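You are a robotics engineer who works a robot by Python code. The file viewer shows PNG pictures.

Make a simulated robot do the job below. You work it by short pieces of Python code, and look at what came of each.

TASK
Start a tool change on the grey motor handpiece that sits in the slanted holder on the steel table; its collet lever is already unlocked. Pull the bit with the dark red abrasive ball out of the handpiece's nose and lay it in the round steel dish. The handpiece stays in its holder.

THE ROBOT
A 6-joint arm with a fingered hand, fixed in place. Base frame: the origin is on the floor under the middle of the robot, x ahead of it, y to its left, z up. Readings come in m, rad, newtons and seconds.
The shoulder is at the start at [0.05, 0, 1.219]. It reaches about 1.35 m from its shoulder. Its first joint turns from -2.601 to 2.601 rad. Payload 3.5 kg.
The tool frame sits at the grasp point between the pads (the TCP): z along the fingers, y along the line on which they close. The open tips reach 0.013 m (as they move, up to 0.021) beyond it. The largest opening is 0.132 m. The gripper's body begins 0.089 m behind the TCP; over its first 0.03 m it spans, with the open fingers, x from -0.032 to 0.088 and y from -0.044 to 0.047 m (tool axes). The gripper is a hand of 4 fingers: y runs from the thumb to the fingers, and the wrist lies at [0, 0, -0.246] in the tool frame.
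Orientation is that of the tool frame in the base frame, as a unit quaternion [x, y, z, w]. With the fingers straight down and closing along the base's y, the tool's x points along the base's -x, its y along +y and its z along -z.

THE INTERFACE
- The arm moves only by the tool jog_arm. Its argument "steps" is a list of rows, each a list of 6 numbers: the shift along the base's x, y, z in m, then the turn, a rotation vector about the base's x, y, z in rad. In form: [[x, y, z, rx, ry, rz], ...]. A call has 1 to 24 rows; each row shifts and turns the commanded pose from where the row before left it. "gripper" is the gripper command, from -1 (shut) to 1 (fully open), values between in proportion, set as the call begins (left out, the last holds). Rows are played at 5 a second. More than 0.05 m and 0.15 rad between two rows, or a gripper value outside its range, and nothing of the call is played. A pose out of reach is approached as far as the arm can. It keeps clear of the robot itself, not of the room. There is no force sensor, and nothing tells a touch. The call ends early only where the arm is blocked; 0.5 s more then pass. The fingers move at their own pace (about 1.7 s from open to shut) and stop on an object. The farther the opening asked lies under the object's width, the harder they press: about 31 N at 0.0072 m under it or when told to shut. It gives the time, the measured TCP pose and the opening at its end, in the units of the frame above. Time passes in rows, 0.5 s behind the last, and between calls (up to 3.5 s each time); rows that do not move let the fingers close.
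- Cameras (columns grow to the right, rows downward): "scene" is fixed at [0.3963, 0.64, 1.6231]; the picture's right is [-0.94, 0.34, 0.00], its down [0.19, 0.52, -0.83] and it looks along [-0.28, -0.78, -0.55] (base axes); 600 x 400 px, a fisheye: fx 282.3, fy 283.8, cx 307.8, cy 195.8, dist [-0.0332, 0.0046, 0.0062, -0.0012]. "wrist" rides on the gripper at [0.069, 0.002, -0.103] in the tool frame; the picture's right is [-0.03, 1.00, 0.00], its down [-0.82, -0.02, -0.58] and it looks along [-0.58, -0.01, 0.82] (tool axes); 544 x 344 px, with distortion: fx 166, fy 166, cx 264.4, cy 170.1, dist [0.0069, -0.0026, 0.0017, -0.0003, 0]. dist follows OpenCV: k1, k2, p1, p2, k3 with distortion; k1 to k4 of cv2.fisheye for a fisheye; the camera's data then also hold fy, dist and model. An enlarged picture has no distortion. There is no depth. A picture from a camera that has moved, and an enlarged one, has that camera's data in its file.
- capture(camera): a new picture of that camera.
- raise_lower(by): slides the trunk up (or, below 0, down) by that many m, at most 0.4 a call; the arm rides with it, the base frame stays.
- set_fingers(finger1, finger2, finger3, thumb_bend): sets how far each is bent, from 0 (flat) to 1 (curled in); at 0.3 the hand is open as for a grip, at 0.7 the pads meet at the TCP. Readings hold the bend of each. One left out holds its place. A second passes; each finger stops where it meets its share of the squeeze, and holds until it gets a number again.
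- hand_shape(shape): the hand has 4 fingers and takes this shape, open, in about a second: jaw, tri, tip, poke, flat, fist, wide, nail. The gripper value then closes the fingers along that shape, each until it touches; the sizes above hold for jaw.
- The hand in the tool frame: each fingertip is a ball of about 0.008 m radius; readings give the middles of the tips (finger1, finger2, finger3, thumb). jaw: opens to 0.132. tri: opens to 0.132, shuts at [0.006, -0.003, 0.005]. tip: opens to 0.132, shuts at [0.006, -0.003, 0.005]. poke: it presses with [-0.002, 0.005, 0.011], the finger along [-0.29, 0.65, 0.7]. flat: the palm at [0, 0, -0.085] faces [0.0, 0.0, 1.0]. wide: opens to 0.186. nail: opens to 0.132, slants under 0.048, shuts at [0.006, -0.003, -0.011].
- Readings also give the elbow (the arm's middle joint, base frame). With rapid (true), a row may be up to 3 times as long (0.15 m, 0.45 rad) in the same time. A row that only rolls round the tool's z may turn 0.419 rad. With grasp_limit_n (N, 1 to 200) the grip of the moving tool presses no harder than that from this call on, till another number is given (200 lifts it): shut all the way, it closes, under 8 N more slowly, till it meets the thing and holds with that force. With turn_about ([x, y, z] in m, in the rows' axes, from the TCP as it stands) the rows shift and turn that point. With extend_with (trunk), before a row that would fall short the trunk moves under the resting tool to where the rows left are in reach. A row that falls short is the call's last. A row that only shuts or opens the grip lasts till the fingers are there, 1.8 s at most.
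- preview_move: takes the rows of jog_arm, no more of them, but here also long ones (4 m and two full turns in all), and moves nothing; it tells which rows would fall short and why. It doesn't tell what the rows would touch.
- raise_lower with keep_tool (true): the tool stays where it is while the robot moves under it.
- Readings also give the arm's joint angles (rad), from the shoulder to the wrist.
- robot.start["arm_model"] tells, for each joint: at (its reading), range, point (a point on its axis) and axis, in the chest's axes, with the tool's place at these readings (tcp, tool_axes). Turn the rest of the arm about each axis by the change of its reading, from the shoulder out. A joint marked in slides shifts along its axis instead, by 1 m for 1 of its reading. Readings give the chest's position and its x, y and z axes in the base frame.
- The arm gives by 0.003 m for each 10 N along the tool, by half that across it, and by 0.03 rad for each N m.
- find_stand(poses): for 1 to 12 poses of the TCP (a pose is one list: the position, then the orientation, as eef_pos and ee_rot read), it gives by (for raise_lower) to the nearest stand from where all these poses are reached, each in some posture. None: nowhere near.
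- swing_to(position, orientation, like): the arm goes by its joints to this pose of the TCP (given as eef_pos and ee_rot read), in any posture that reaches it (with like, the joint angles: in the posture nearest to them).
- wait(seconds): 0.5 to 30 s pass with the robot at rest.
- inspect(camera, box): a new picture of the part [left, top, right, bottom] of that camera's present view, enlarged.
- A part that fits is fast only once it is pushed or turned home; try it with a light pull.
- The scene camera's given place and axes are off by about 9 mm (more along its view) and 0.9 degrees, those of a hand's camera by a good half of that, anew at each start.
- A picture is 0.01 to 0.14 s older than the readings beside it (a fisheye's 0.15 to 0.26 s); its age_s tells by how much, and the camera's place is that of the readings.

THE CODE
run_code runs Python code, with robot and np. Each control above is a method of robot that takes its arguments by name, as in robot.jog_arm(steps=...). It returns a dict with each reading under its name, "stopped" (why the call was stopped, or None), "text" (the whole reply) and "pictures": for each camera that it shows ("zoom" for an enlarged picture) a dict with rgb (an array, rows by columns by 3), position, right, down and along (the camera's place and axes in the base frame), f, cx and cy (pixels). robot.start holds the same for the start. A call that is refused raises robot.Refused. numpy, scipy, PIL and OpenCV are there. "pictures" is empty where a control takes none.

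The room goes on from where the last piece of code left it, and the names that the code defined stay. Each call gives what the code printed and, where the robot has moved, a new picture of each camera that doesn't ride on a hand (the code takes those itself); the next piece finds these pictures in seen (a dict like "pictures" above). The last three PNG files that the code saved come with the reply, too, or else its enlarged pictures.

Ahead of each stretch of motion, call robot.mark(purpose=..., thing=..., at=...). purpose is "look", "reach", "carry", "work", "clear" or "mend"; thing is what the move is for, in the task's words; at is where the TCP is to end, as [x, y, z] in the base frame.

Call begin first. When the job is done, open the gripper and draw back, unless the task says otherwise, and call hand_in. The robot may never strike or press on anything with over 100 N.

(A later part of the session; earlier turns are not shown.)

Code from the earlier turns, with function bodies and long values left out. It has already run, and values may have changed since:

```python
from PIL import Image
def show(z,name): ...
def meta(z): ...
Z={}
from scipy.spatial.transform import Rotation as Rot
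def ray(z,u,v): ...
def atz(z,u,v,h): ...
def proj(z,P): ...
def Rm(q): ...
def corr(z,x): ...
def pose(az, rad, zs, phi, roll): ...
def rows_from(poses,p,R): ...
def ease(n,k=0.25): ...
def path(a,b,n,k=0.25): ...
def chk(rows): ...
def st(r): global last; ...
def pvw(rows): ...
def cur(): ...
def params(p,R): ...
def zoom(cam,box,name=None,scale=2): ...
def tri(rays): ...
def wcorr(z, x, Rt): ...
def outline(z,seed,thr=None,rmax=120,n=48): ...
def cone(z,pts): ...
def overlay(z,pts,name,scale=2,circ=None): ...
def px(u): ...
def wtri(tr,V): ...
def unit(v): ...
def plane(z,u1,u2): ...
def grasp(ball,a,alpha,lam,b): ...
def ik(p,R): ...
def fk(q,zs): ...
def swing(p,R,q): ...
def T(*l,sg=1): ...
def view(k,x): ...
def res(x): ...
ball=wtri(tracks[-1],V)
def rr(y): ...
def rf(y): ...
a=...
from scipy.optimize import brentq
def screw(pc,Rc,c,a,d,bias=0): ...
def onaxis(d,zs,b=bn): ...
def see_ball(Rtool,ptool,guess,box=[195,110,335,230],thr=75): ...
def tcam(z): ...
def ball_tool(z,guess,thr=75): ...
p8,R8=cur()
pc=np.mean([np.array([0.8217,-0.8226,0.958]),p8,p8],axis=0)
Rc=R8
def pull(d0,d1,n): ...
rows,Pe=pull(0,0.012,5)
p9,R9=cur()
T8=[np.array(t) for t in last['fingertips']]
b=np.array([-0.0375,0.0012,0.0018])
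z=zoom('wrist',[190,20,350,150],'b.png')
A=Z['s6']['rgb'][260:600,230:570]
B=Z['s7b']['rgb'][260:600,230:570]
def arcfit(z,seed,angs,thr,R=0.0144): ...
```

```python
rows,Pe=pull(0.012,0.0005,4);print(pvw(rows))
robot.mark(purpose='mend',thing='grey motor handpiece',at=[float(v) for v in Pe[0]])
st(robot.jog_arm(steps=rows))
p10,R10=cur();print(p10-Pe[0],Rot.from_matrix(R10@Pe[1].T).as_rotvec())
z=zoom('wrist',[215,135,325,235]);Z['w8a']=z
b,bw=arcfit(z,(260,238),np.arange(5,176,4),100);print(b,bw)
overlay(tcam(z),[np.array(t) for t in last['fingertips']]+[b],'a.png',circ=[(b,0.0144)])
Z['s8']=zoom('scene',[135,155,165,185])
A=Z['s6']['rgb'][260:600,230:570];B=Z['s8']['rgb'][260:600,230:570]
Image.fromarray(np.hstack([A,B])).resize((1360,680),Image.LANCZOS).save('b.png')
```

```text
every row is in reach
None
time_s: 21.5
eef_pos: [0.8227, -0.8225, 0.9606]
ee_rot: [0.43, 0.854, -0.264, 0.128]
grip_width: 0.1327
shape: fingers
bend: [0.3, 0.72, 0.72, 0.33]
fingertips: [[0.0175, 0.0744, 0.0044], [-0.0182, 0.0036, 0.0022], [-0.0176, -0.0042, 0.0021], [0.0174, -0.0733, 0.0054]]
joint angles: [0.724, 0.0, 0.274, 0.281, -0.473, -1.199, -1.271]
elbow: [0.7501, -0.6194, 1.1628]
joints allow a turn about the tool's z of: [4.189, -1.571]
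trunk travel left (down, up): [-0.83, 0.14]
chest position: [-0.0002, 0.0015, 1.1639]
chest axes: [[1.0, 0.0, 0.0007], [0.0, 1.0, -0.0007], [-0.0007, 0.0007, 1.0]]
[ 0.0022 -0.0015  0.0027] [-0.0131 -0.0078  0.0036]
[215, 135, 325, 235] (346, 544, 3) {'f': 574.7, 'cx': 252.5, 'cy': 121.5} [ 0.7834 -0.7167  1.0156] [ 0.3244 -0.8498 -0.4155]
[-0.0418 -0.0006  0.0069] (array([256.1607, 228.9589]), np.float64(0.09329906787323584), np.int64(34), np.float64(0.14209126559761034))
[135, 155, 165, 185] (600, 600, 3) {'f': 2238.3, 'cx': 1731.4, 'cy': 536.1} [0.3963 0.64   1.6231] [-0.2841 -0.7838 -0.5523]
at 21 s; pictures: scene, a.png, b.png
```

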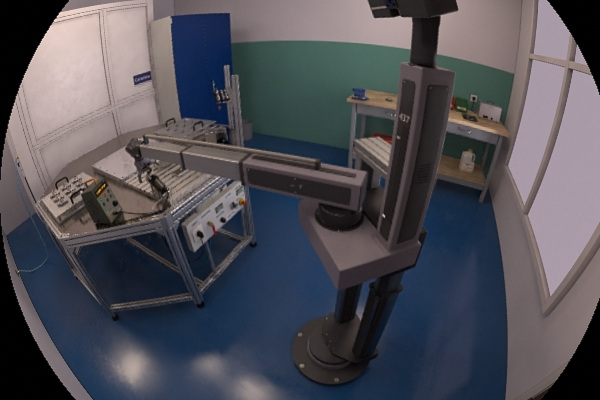

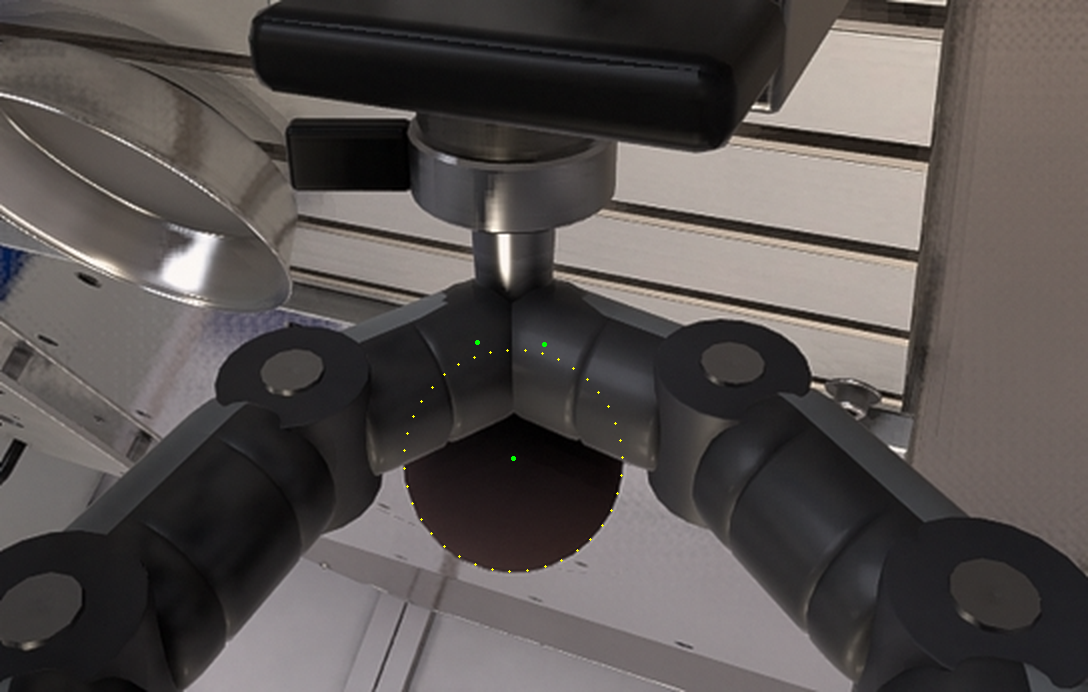

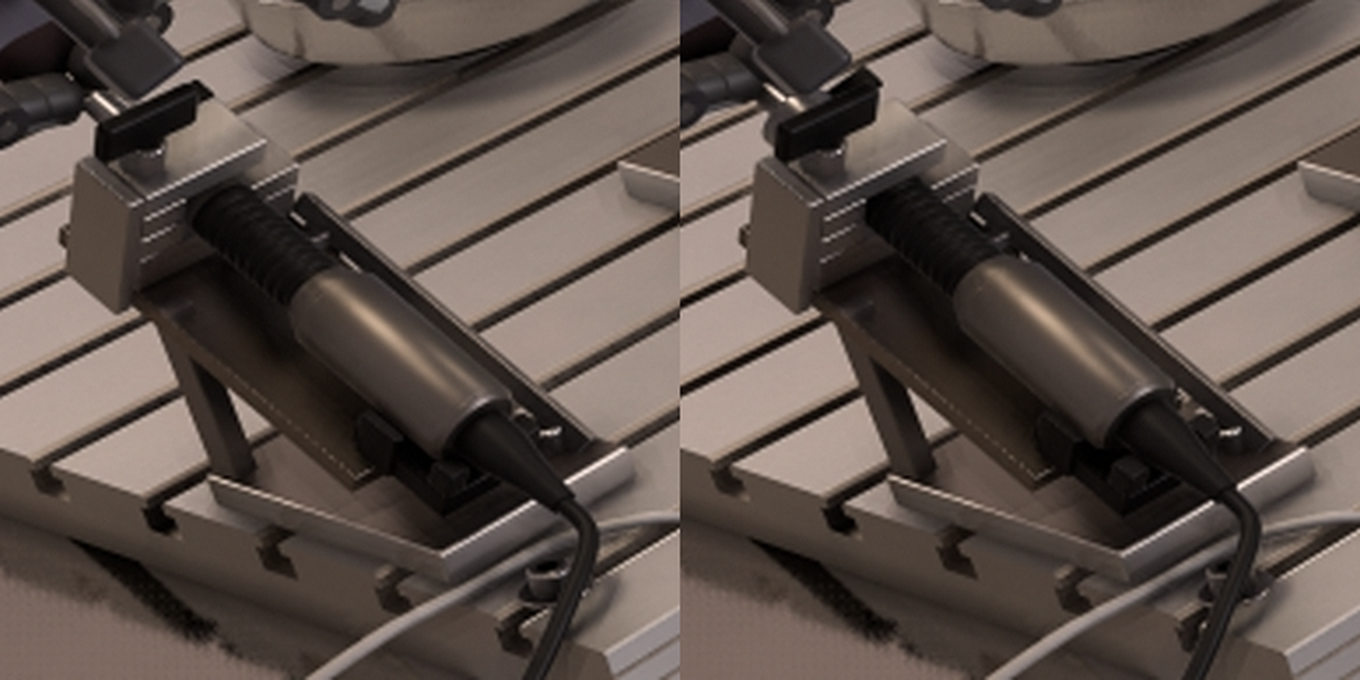

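```python
st(robot.set_fingers(finger2=0.48,finger3=0.48))
p11,R11=cur()
z=zoom('wrist',[215,135,325,235]);Z['w9a']=z
b,bw=ball_tool(z,np.array([-0.044,0,0.002]));print(b,bw,'world',p11+R11@b,(p11+R11@b-ball),(p11+R11@b-ball)@a)
overlay(tcam(z),[np.array(t) for t in last['fingertips']]+[b,b-0.0265*(R11.T@a)],'a.png',circ=[(b,0.0144)])
Z['w9b']=zoom('wrist',[190,20,350,150],'c.png')
Z['s9']=zoom('scene',[135,155,165,185])
A=Z['s6']['rgb'][260:600,230:570];B=Z['s9']['rgb'][260:600,230:570]
Image.fromarray(np.hstack([A,B])).resize((1360,680),Image.LANCZOS).save('b.png')
```

```text
None
time_s: 22.9
eef_pos: [0.8202, -0.8226, 0.9583]
ee_rot: [0.433, 0.854, -0.26, 0.123]
grip_width: 0.1326
shape: fingers
bend: [0.3, 0.48, 0.48, 0.32]
fingertips: [[0.0175, 0.0744, 0.0044], [-0.0181, 0.0433, 0.005], [-0.0182, -0.044, 0.0053], [0.0174, -0.0733, 0.0054]]
joint angles: [0.726, 0.0, 0.274, 0.281, -0.468, -1.208, -1.272]
elbow: [0.7494, -0.6217, 1.1625]
trunk travel left (down, up): [-0.83, 0.14]
chest position: [-0.0007, -0.0001, 1.1637]
chest axes: [[1.0, 0.0, 0.0], [0.0, 1.0, 0.0], [0.0, 0.0, 1.0]]
[215, 135, 325, 235] (346, 544, 3) {'f': 574.7, 'cx': 252.5, 'cy': 121.5} [ 0.7804 -0.7176  1.0129] [ 0.3214 -0.8453 -0.4268]
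[-0.0422  0.0021  0.0025] (array([266.5354, 242.2543]), np.float64(0.09499665318112356), np.int64(37), np.float64(0.12494333484396425)) world [ 0.8469 -0.8515  0.9739] [ 0.0042 -0.0034  0.0011] 0.005114851435195591
[190, 20, 350, 150] (346, 544, 3) {'f': 440.8, 'cx': 256.9, 'cy': 398.9} [ 0.7804 -0.7176  1.0129] [ 0.3214 -0.8453 -0.4268]
[135, 155, 165, 185] (600, 600, 3) {'f': 2238.3, 'cx': 1731.4, 'cy': 536.1} [0.3963 0.64   1.6231] [-0.2841 -0.7838 -0.5523]
at 23 s; pictures: scene, a.png, c.png, b.png
```

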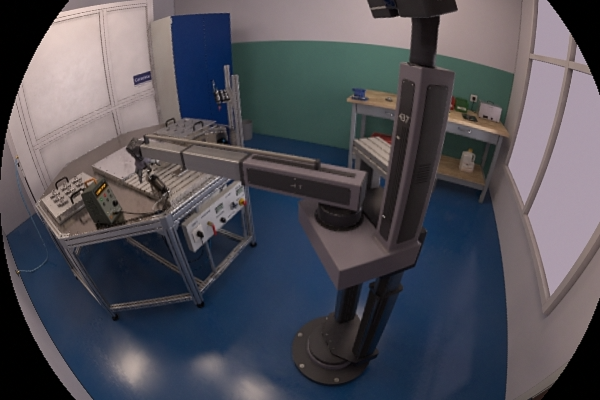

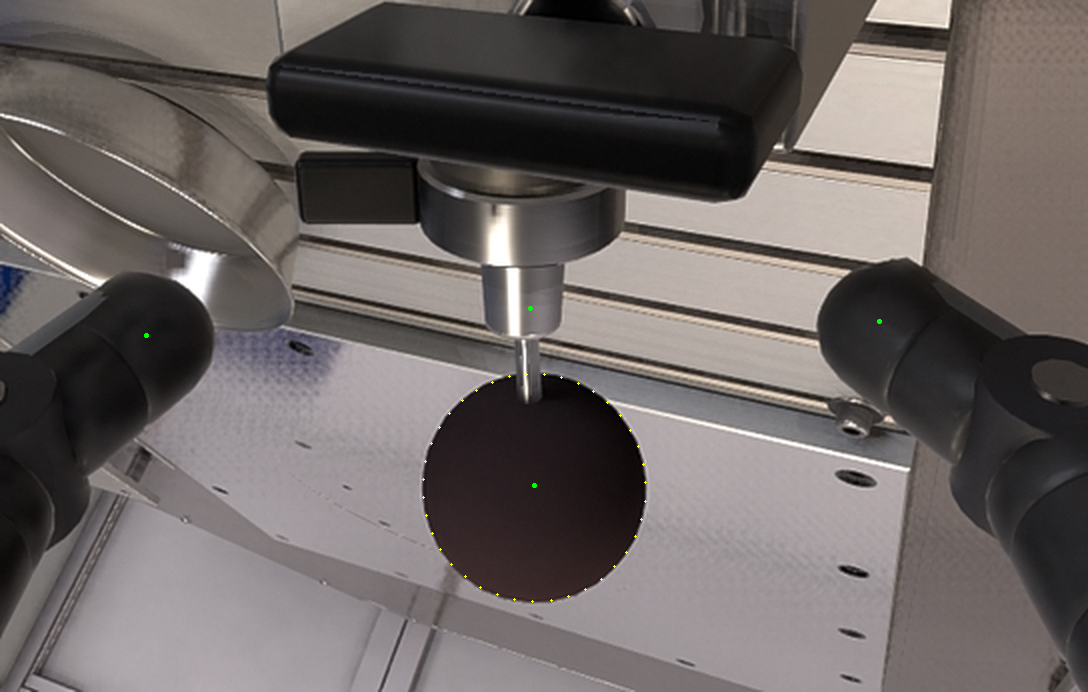

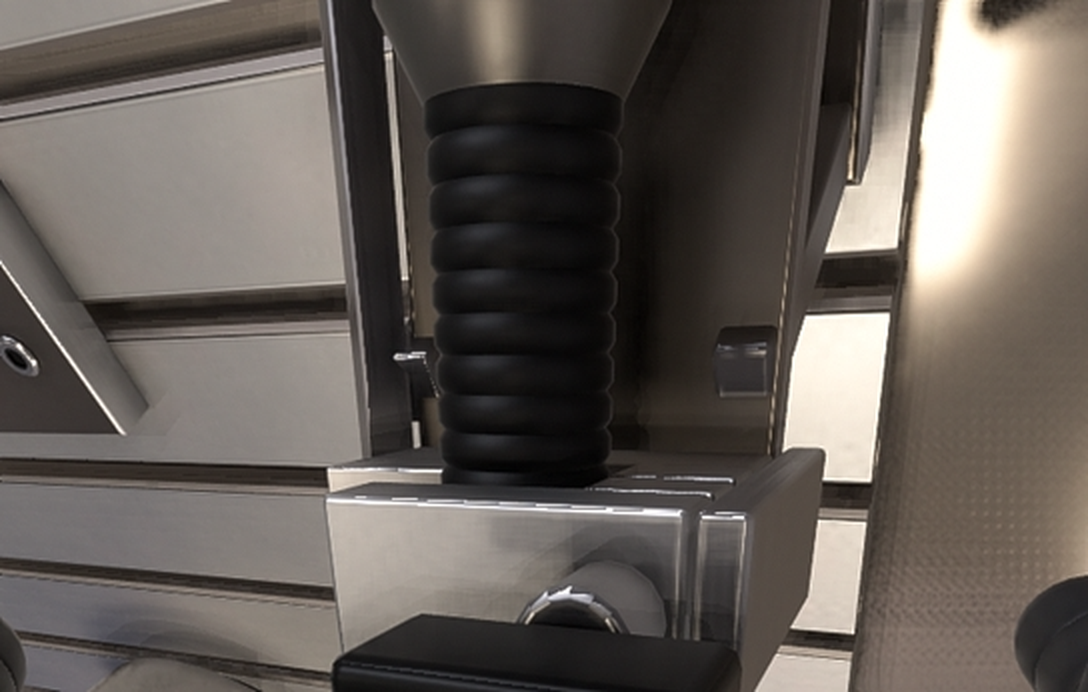

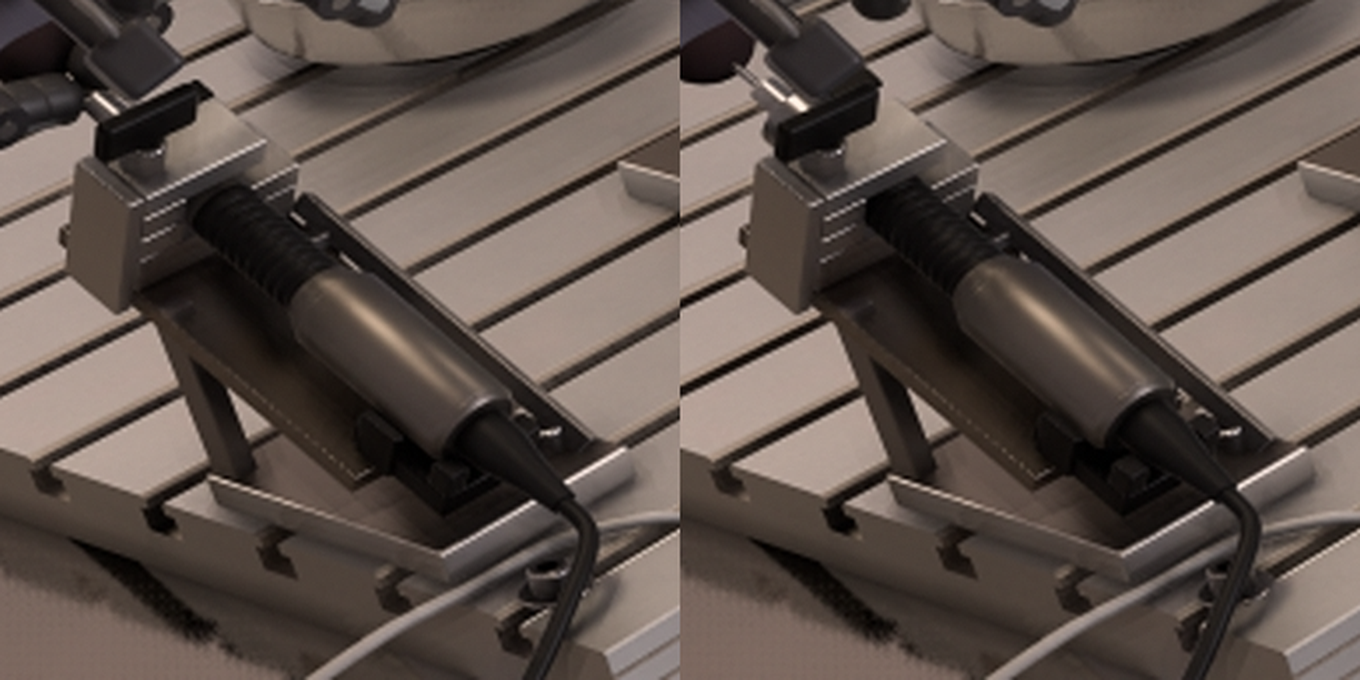

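```python
def jfk(r):
    q=r['joint angles'];return fk(q,r['chest position'][2]-0.0003)
print(jfk(last)[0],p11)
ball0=ball.copy()
pm=(jfk(last)[0]+p11)/2
ball=pm+R11@b;print(ball,ball-ball0)
a2=unit(a+np.array([0.707,0.707,0])*0.008)
bc=np.array([0,0.0005,0.0055])
pg,Rg=grasp(ball,a2,np.radians(90),0.0,bc);qg,rad,zsg=ik(pg,Rg);qa,_,za=ik(pm,R11);print(pg,np.round(qg,3),zsg-za)
qa=np.array(qa);qg=np.array(qg)
P=[fk(qa+(qg-qa)*t,zsg) for t in ease(7,0.3)];ps,Rs=fk(qa,zsg)
for p_,R_ in [(ps,Rs)]+P: print(R_.T@(ball-p_))
rows=rows_from(P,ps,Rs);print(chk(rows))
robot.mark(purpose='reach',thing='bit with the dark red abrasive ball',at=[float(v) for v in pg])
st(robot.raise_lower(by=float(zsg-za)))
print(pvw(rows))
st(robot.jog_arm(steps=rows,gripper=0.25))
p12,R12=cur();print(p12-pg,Rot.from_matrix(R12@Rg.T).as_rotvec())
z=zoom('wrist',[195,80,335,200]);Z['w10a']=z
b,bw=ball_tool(z,R12.T@(ball-p12));print(b,bw,'axis',R12.T@a2)
overlay(tcam(z),[np.array(t) for t in last['fingertips']]+[b,b-0.0265*(R12.T@a2),b-0.043*(R12.T@a2)],'a.png',circ=[(b,0.0144)])
```

```text
[ 0.8208 -0.8232  0.9578] [ 0.8202 -0.8226  0.9583]
[ 0.8472 -0.8518  0.9736] [ 0.0045 -0.0037  0.0009]
[ 0.8447 -0.8501  0.9782] [ 0.825  0.     0.25   0.299  0.031 -0.996 -1.628] 0.02122830629648398
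[-0.033   0.0093  0.0202]
[-0.0322  0.0077  0.0185]
[-0.0294  0.0037  0.014 ]
[-0.0242  0.0001  0.0092]
[-0.0174 -0.0015  0.0063]
[-0.0092 -0.0012  0.0051]
[-0.0024 -0.0001  0.0053]
[0.     0.0005 0.0055]
(np.float64(0.0081774414238732), np.float64(0.0935126000982756))
None
time_s: 23.8
eef_pos: [0.8196, -0.8228, 0.9799]
ee_rot: [0.432, 0.855, -0.259, 0.122]
grip_width: 0.1327
shape: fingers
bend: [0.3, 0.48, 0.48, 0.32]
fingertips: [[0.0175, 0.0744, 0.0044], [-0.0181, 0.0433, 0.005], [-0.0182, -0.044, 0.0053], [0.0174, -0.0733, 0.0054]]
joint angles: [0.726, 0.0, 0.274, 0.281, -0.466, -1.21, -1.274]
elbow: [0.7492, -0.6217, 1.1855]
trunk travel left (down, up): [-0.851, 0.119]
chest position: [0.0005, -0.0001, 1.185]
chest axes: [[1.0, 0.0, 0.0], [0.0, 1.0, 0.0], [0.0, 0.0, 1.0]]
every row is in reach
None
time_s: 25.7
eef_pos: [0.8455, -0.8501, 0.9783]
ee_rot: [0.364, 0.888, -0.106, 0.261]
grip_width: 0.0807
shape: jaw
bend: [0.45, 0.45, 0.45, 0.46]
fingertips: [[0.0177, 0.0487, 0.0056], [-0.018, 0.0497, 0.0053], [-0.0181, -0.0495, 0.0038], [0.0187, -0.0496, 0.0047]]
joint angles: [0.824, 0.0, 0.271, 0.279, 0.033, -0.998, -1.627]
elbow: [0.6815, -0.6814, 1.1861]
joints allow a turn about the tool's z of: [4.538, -1.222]
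trunk travel left (down, up): [-0.851, 0.119]
chest position: [0.0005, -0.0002, 1.1852]
chest axes: [[1.0, 0.0, 0.0], [0.0, 1.0, 0.0001], [0.0, -0.0001, 1.0]]
[ 0.0008 -0.      0.0001] [ 0.0047  0.0023 -0.0008]
[195, 80, 335, 200] (346, 544, 3) {'f': 477.6, 'cx': 270.1, 'cy': 259.5} [ 0.7645 -0.7679  1.0282] [ 0.6522 -0.6604 -0.3723]
[ 0.0009 -0.0009  0.0054] (array([268.3173, 237.9759]), np.float64(0.11428049962041245), np.int64(41), np.float64(0.16077591031695992)) axis [-1.      0.0016 -0.0049]
at 26 s; pictures: scene, a.png
```

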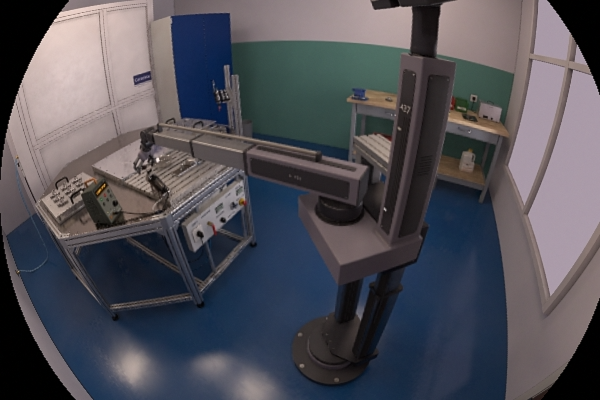

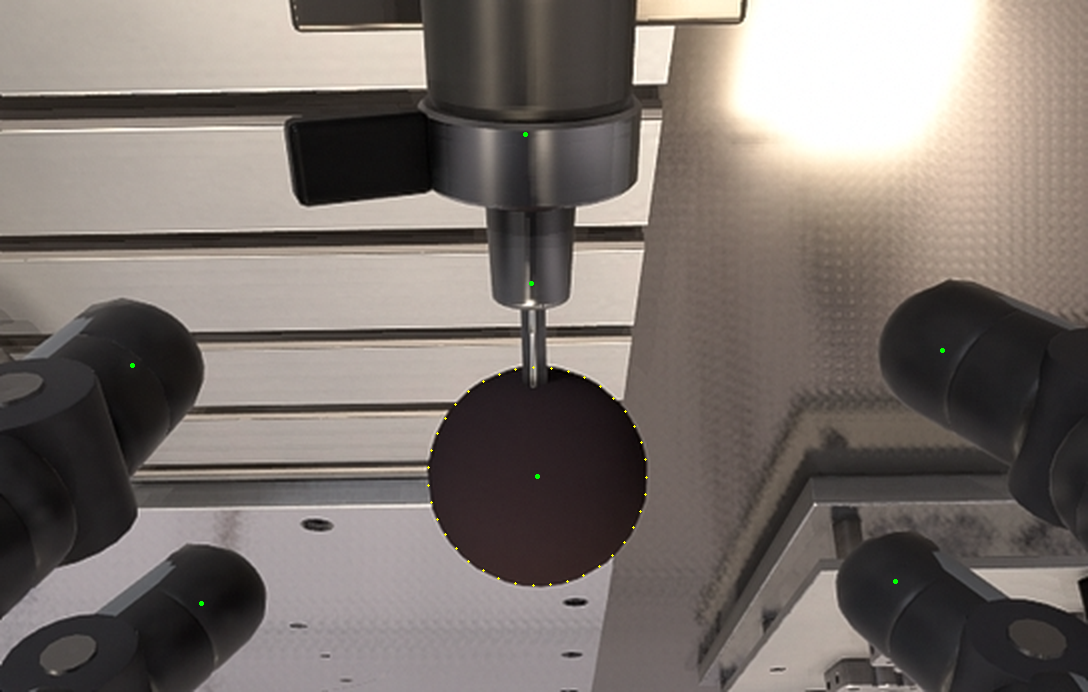

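```python
Z['w10b']=zoom('wrist',[215,90,315,195])
st(robot.jog_arm(steps=[[0]*6],gripper=-1,grasp_limit_n=16))
p13,R13=cur();L13=dict(last)
z=zoom('wrist',[215,90,315,195]);Z['w11a']=z
overlay(tcam(z),[np.array(t) for t in last['fingertips']]+[b,b-0.0265*(R12.T@a2)],'a.png',circ=[(b,0.0144)])
overlay(tcam(Z['w10b']),[b,b-0.0265*(R12.T@a2)],'b.png',circ=[(b,0.0144)])
Z['s11']=zoom('scene',[135,155,165,185],'c.png')
```

```text
[215, 90, 315, 195] (346, 544, 3) {'f': 546.1, 'cx': 269.8, 'cy': 263.7} [ 0.7645 -0.7679  1.0282] [ 0.6522 -0.6604 -0.3723]
None
time_s: 29.0
eef_pos: [0.8455, -0.85, 0.9784]
ee_rot: [0.364, 0.887, -0.107, 0.263]
grip_width: 0.0059
shape: jaw
bend: [0.68, 0.7, 0.7, 0.67]
fingertips: [[0.0179, 0.0123, 0.0062], [-0.0184, 0.0094, 0.0043], [-0.0181, -0.0067, 0.0059], [0.0191, -0.0129, 0.0046]]
joint angles: [0.824, 0.0, 0.271, 0.279, 0.033, -0.998, -1.627]
elbow: [0.6815, -0.6814, 1.1861]
joints allow a turn about the tool's z of: [4.538, -1.222]
trunk travel left (down, up): [-0.851, 0.119]
chest position: [0.0005, -0.0001, 1.1852]
chest axes: [[1.0, 0.0, 0.0], [0.0, 1.0, 0.0], [0.0, 0.0, 1.0]]
[215, 90, 315, 195] (346, 544, 3) {'f': 546.1, 'cx': 269.8, 'cy': 263.7} [ 0.7645 -0.7677  1.0284] [ 0.6523 -0.6605 -0.372 ]
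[135, 155, 165, 185] (600, 600, 3) {'f': 2238.3, 'cx': 1731.4, 'cy': 536.1} [0.3963 0.64   1.6231] [-0.2841 -0.7838 -0.5523]
at 29 s; pictures: scene, a.png, b.png, c.png
```

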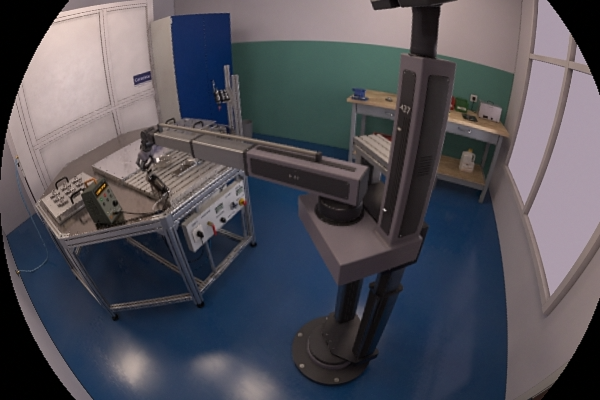

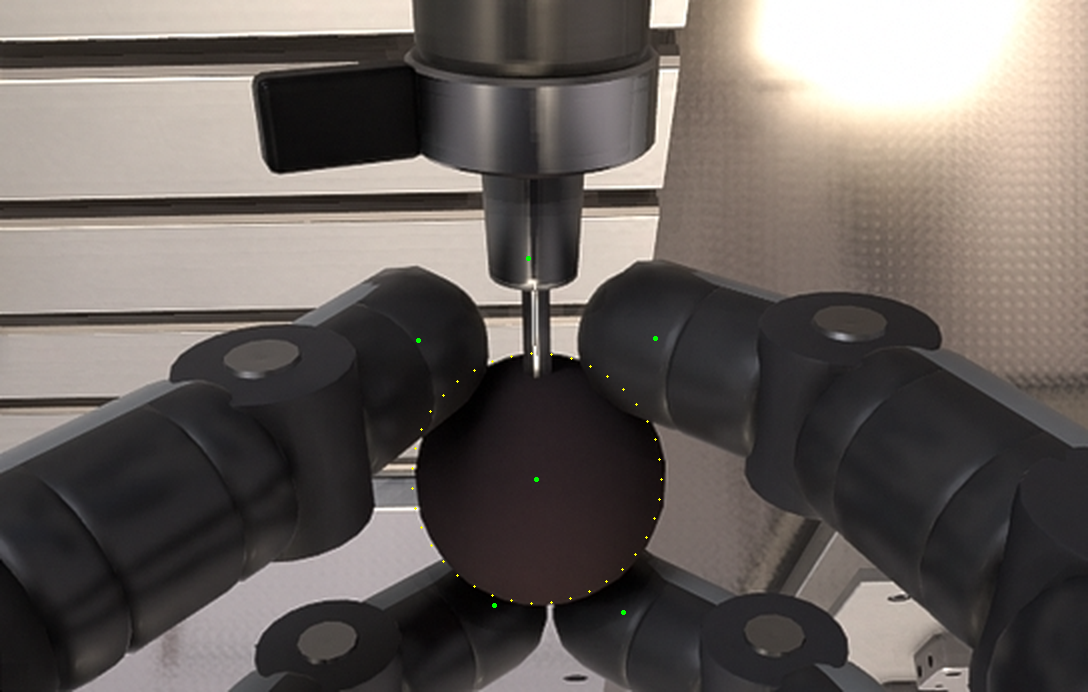

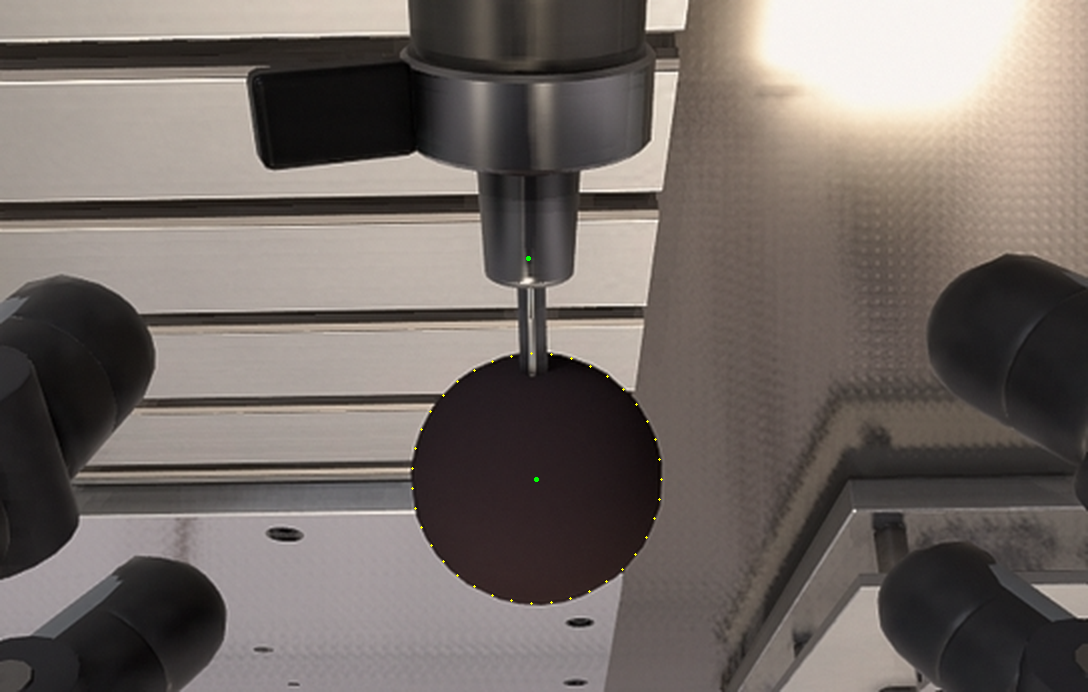

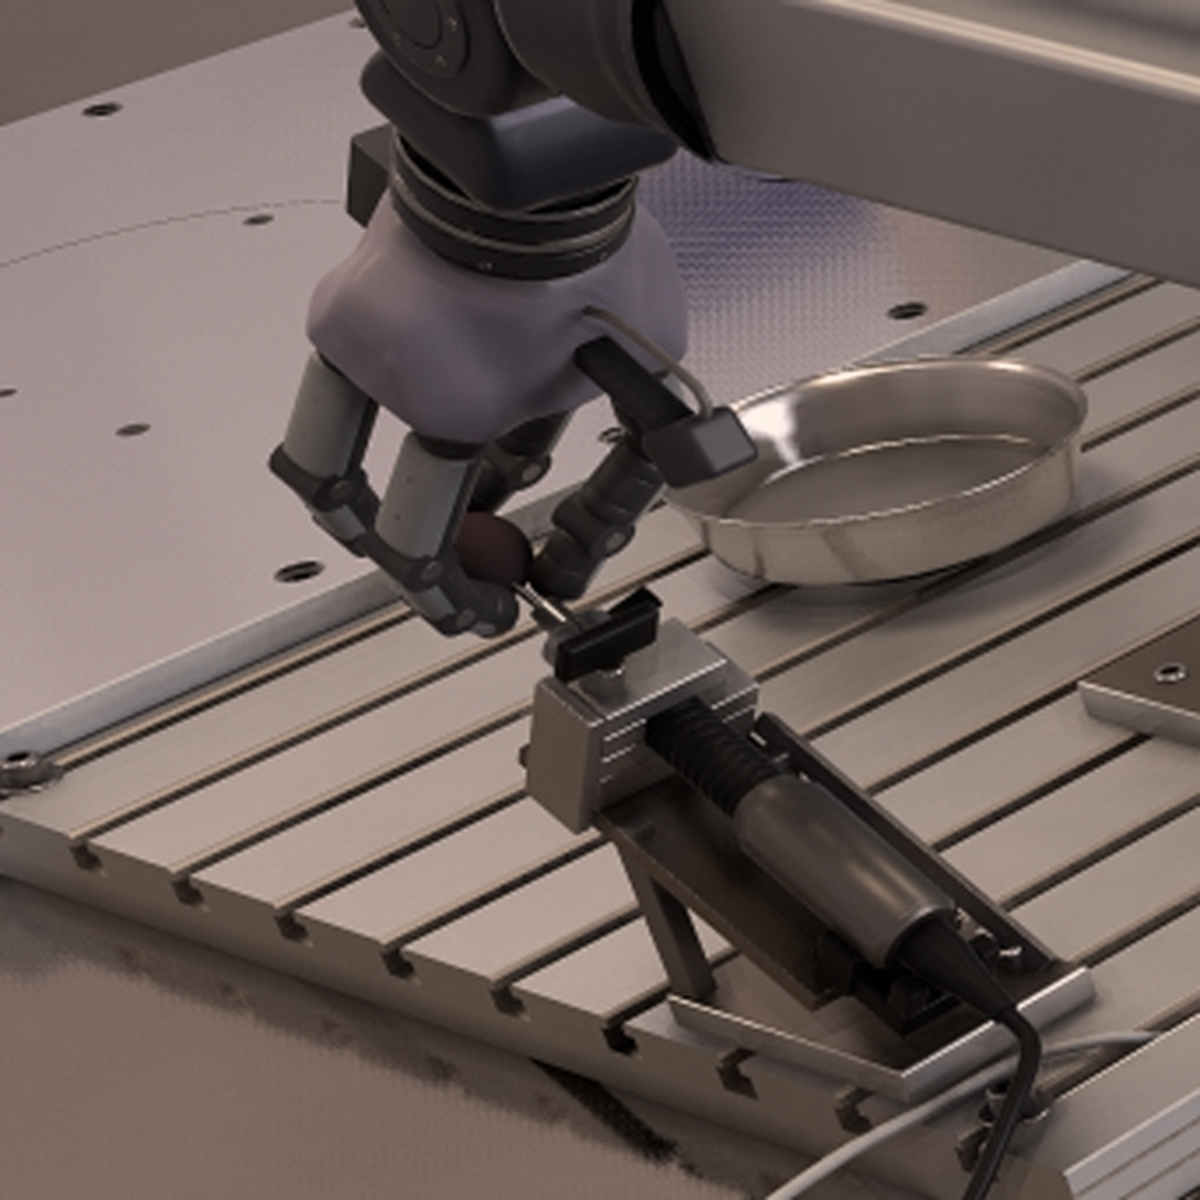

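```python
az3=np.radians(-45.3);a3=np.array([np.cos(np.radians(33))*np.cos(az3),np.cos(np.radians(33))*np.sin(az3),np.sin(np.radians(33))]);t3=unit(np.cross([0,0,1.],a3))
pc=(p12+p13+jfk(L13)[0])/3;Rc=jfk(L13)[1];bc=np.array([0.0009,-0.0005,0.0054]);c3=pc+Rc@bc;W0=pc-0.2464*Rc[:,2]
def pitchpull(d):
    f=lambda th:(c3+a3*d+Rot.from_rotvec(t3*th).apply(W0-c3))[2]-W0[2]
    th=brentq(f,-0.5,0.2);Q=Rot.from_rotvec(t3*th).as_matrix()
    return c3+a3*d+Q@(pc-c3),Q@Rc
def pull(d0,d1,n):
    P=[pitchpull(d0+(d1-d0)*t) for t in ease(n,0.3)]
    return rows_from(P,*pitchpull(d0)),P[-1]
def report(Pe,tag):
    p,R=cur();pj,Rj=jfk(last);print('lag tool',R.T@(p-Pe[0]),'by joints',R.T@(pj-Pe[0]),'cmd',np.round(ik(*Pe)[0],3))
    z=zoom('wrist',[215,70,315,195]);Z[tag]=z
    overlay(tcam(z),[np.array(t) for t in last['fingertips']]+[bc],'a.png',circ=[(bc,0.0144)])
    Z['s'+tag]=zoom('scene',[135,155,165,185],'b.png')
rows,Pe=pull(0,0.008,4);print(pvw(rows))
robot.mark(purpose='work',thing='bit with the dark red abrasive ball',at=[float(v) for v in pitchpull(0.04)[0]])
st(robot.jog_arm(steps=rows));report(Pe,'w12')
```

```text
every row is in reach
None
time_s: 30.3
eef_pos: [0.8491, -0.8538, 0.983]
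ee_rot: [0.359, 0.885, -0.111, 0.274]
grip_width: 0.0022
shape: jaw
bend: [0.72, 0.72, 0.71, 0.69]
fingertips: [[0.0175, 0.005, 0.0032], [-0.0182, 0.0049, 0.0039], [-0.0178, -0.006, 0.0039], [0.0194, -0.0064, 0.0041]]
joint angles: [0.824, 0.0, 0.272, 0.279, 0.035, -0.972, -1.634]
elbow: [0.6794, -0.6818, 1.1837]
joints allow a turn about the tool's z of: [4.538, -1.222]
trunk travel left (down, up): [-0.851, 0.119]
chest position: [0.0002, 0.0001, 1.1848]
chest axes: [[1.0, 0.0, 0.0003], [0.0, 1.0, -0.0002], [-0.0003, 0.0002, 1.0]]
lag tool [ 0.0008 -0.0002 -0.0012] by joints [0.001  0.0004 0.001 ] cmd [ 0.824  0.     0.25   0.3    0.035 -0.967 -1.629]
[215, 70, 315, 195] (346, 544, 3) {'f': 458.6, 'cx': 270.1, 'cy': 276.9} [ 0.767  -0.7714  1.0293] [ 0.6626 -0.6628 -0.3489]
[135, 155, 165, 185] (600, 600, 3) {'f': 2238.3, 'cx': 1731.4, 'cy': 536.1} [0.3963 0.64   1.6231] [-0.2841 -0.7838 -0.5523]
at 30 s; pictures: scene, a.png, b.png
```

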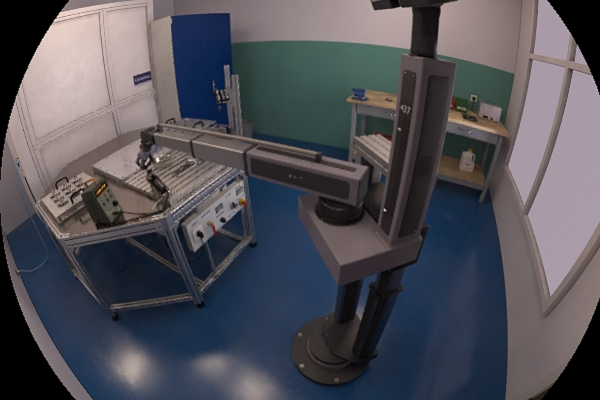

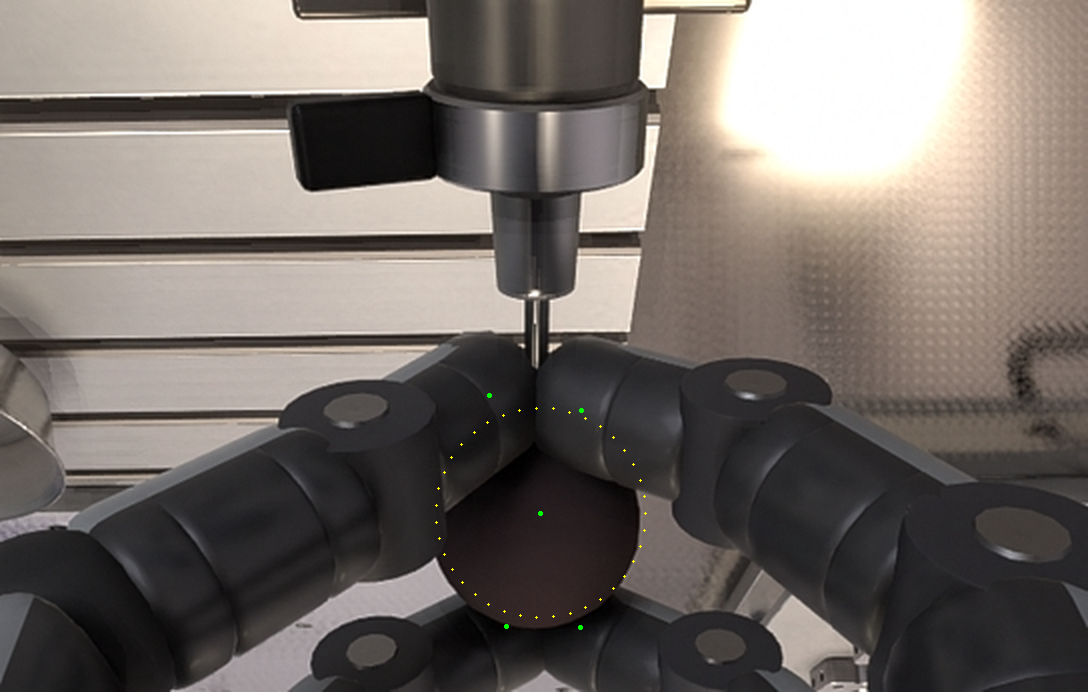

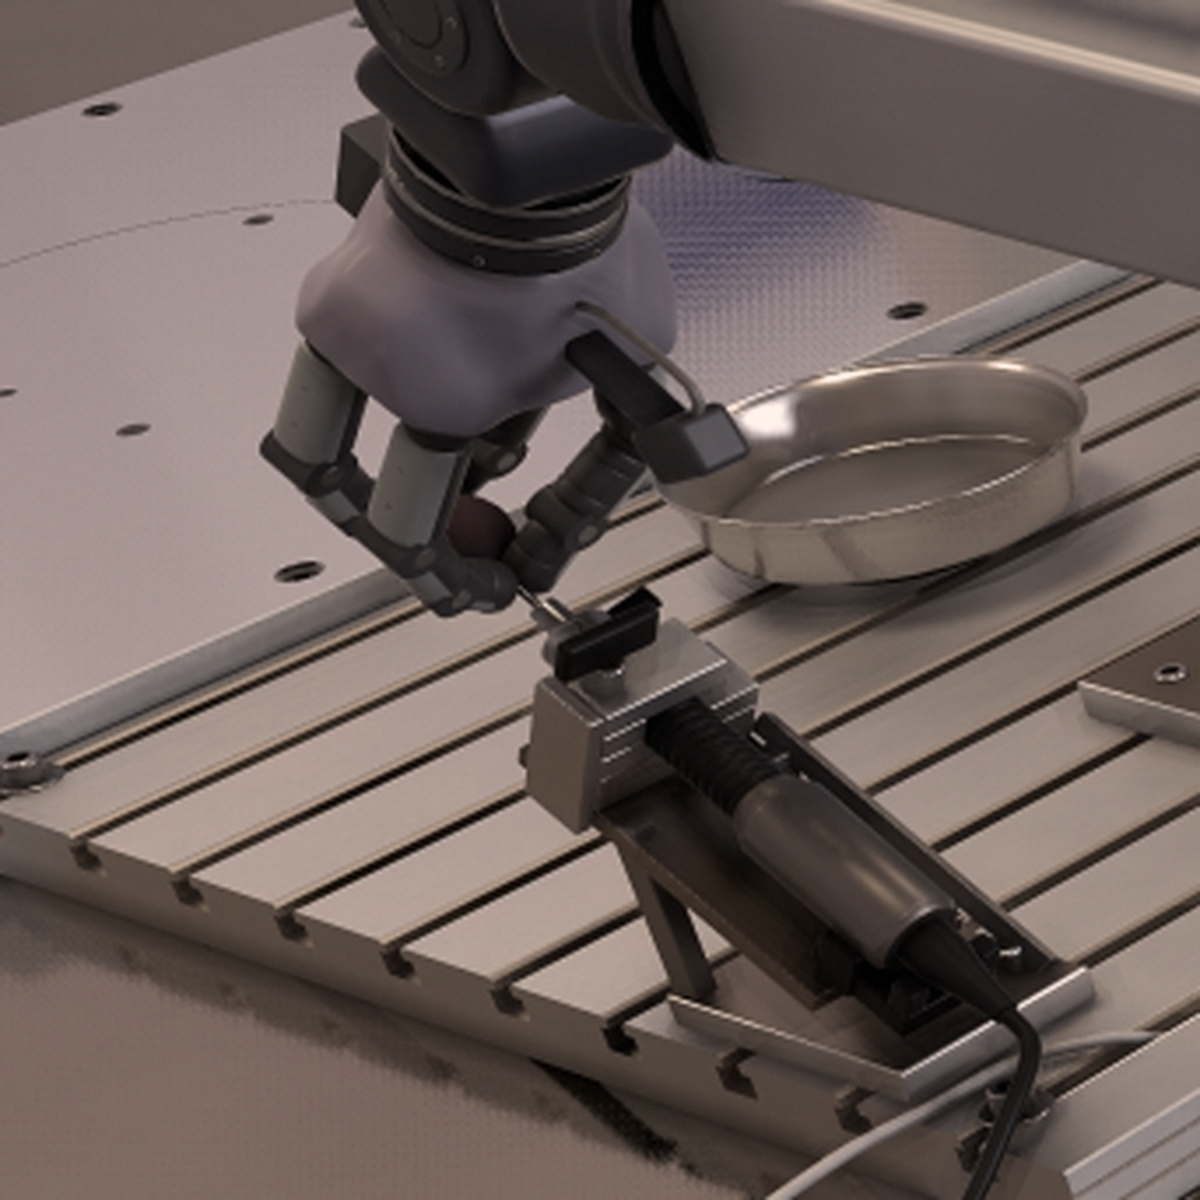

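```python
z=zoom('wrist',[228,145,302,215],'a.png');Z['w12b']=z
z2=zoom('scene',[137,160,152,175]);Image.fromarray(z2['rgb'][150:450,100:400]).resize((1200,1200),Image.BICUBIC).save('b.png')
g=z['rgb'].astype(float);g=np.clip((g/255)**0.5*300,0,255).astype('uint8');Image.fromarray(g).resize((1088,692),Image.LANCZOS).save('c.png')
```

```text
[228, 145, 302, 215] (346, 544, 3) {'f': 820.5, 'cx': 268.8, 'cy': 124.0} [ 0.767  -0.7714  1.0293] [ 0.6626 -0.6628 -0.3489]
[137, 160, 152, 175] (600, 600, 3) {'f': 2238.3, 'cx': 1789.8, 'cy': 557.2} [0.3963 0.64   1.6231] [-0.2841 -0.7838 -0.5523]
at 30 s; pictures: a.png, b.png, c.png
```

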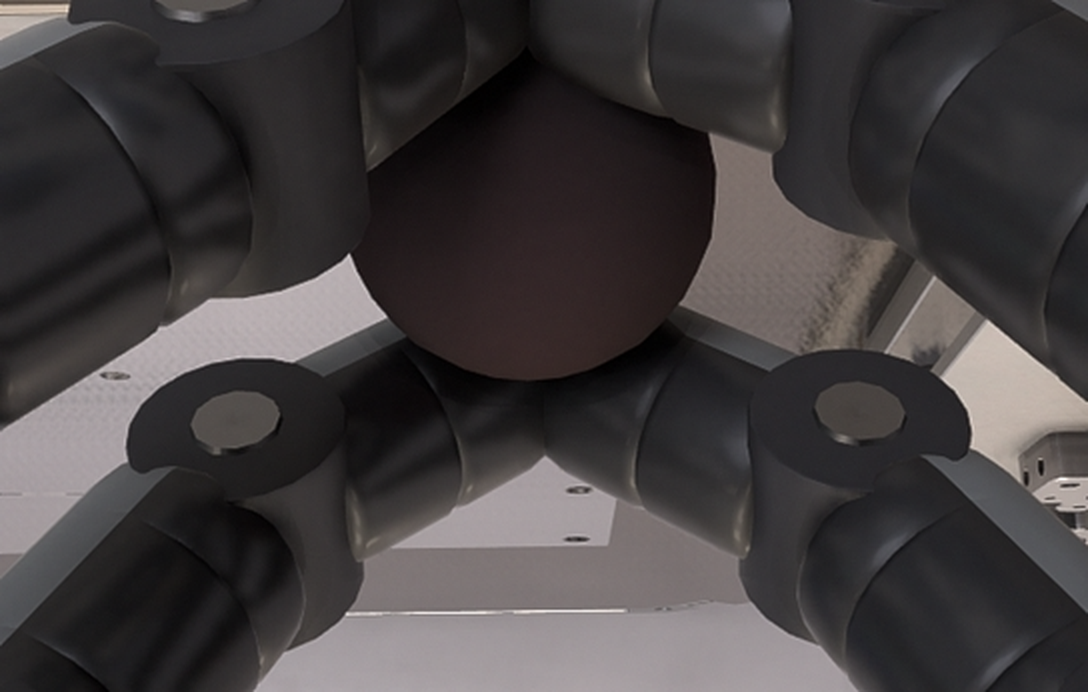

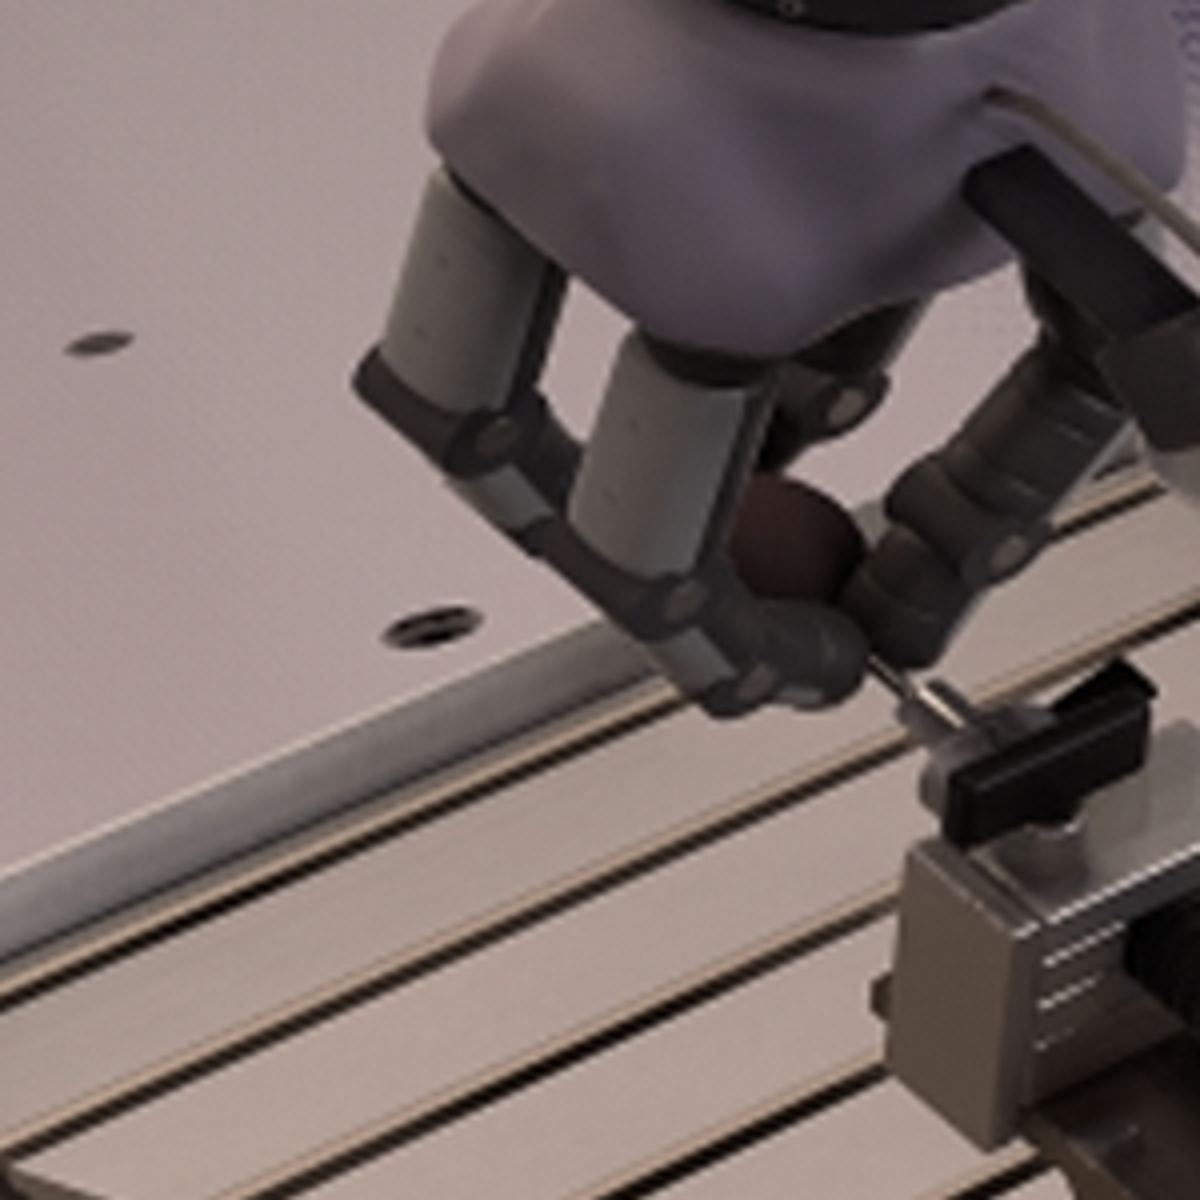

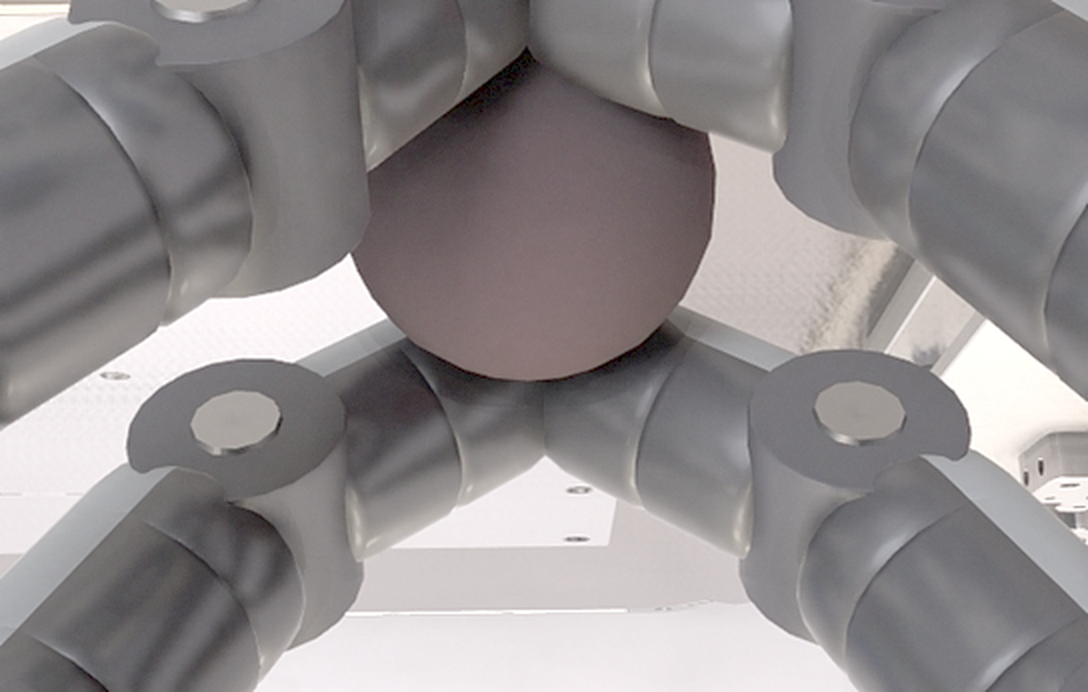

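```python
pts=[px(u) for u in[(709,133),(716,175),(712,232),(698,272),(678,305),(640,343),(600,366),(550,379),(500,378),(450,361),(410,337),(375,298),(352,254)]]
zc=tcam(Z['w12b']);D=np.array([ray(zc,*u)[1] for u in pts]);w=np.linalg.lstsq(D,np.ones(len(D)),rcond=None)[0];d=unit(w);ang=np.arccos(D@d);b12=zc['position']+d*0.0144/np.sin(ang.mean());print(b12,ang.std()*820)
def ring(k,l,r_,rad):
    zc=tcam(Z[k]);d1=ray(zc,*px(l))[1];d2=ray(zc,*px(r_))[1];h=np.arccos(d1@d2)/2;return zc['position']+unit(d1+d2)*rad/np.sin(h)
print(ring('w10b',(413,130),(651,120),0.0116),ring('w12',(436,155),(643,150),0.0116))
p,R=jfk(last);bw_=p+R@b12;print('moved along',(bw_-c3)@a3,'lateral',R.T@((bw_-c3)-((bw_-c3)@a3)*a3))
for t in last['fingertips']: print(np.linalg.norm(np.array(t)-b12))
```

```text
[-0.0004 -0.0012  0.005 ] 0.3223470309979473
[ 0.0396 -0.0003  0.009 ] [0.0464 0.0006 0.0094]
moved along 0.008253255778726914 lateral [ 0.     -0.0003  0.0006]
0.019011786639732974
0.018835881065282813
0.01809352268000177
0.02049804227337684
at 30 s; pictures: none, as the robot has not moved
```

```python
rows,Pe=pull(0.008,0.020,6);print(pvw(rows))
st(robot.jog_arm(steps=rows,grasp_limit_n=8));report(Pe,'w13')
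z=zoom('wrist',[228,145,302,215]);Z['w13b']=z
g=z['rgb'].astype(float);g=np.clip((g/255)**0.5*300,0,255).astype('uint8');Image.fromarray(g).resize((1088,692),Image.LANCZOS).save('c.png')
```

```text
every row is in reach
None
time_s: 32.0
eef_pos: [0.8556, -0.8626, 0.9889]
ee_rot: [0.358, 0.879, -0.118, 0.293]
grip_width: 0.0015
shape: jaw
bend: [0.71, 0.71, 0.71, 0.69]
fingertips: [[0.0179, 0.0056, 0.004], [-0.0182, 0.0049, 0.0039], [-0.0181, -0.0055, 0.0048], [0.0192, -0.0076, 0.0036]]
joint angles: [0.826, 0.0, 0.272, 0.279, 0.045, -0.93, -1.639]
elbow: [0.6813, -0.6851, 1.188]
joints allow a turn about the tool's z of: [4.538, -1.222]
trunk travel left (down, up): [-0.851, 0.119]
chest position: [0.0006, 0.0009, 1.1864]
chest axes: [[1.0, 0.0, 0.0], [0.0, 1.0, -0.0001], [0.0, 0.0001, 1.0]]
lag tool [ 0.0003 -0.0018 -0.0002] by joints [ 0.0015 -0.0004 -0.0009] cmd [ 0.824  0.     0.251  0.3    0.038 -0.922 -1.631]
[215, 70, 315, 195] (346, 544, 3) {'f': 458.6, 'cx': 270.1, 'cy': 276.9} [ 0.772  -0.7789  1.0307] [ 0.6736 -0.6723 -0.3072]
[135, 155, 165, 185] (600, 600, 3) {'f': 2238.3, 'cx': 1731.4, 'cy': 536.1} [0.3963 0.64   1.6231] [-0.2841 -0.7838 -0.5523]
[228, 145, 302, 215] (346, 544, 3) {'f': 820.5, 'cx': 268.8, 'cy': 124.0} [ 0.772  -0.7789  1.0307] [ 0.6736 -0.6723 -0.3072]
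at 32 s; pictures: scene, a.png, b.png, c.png
```

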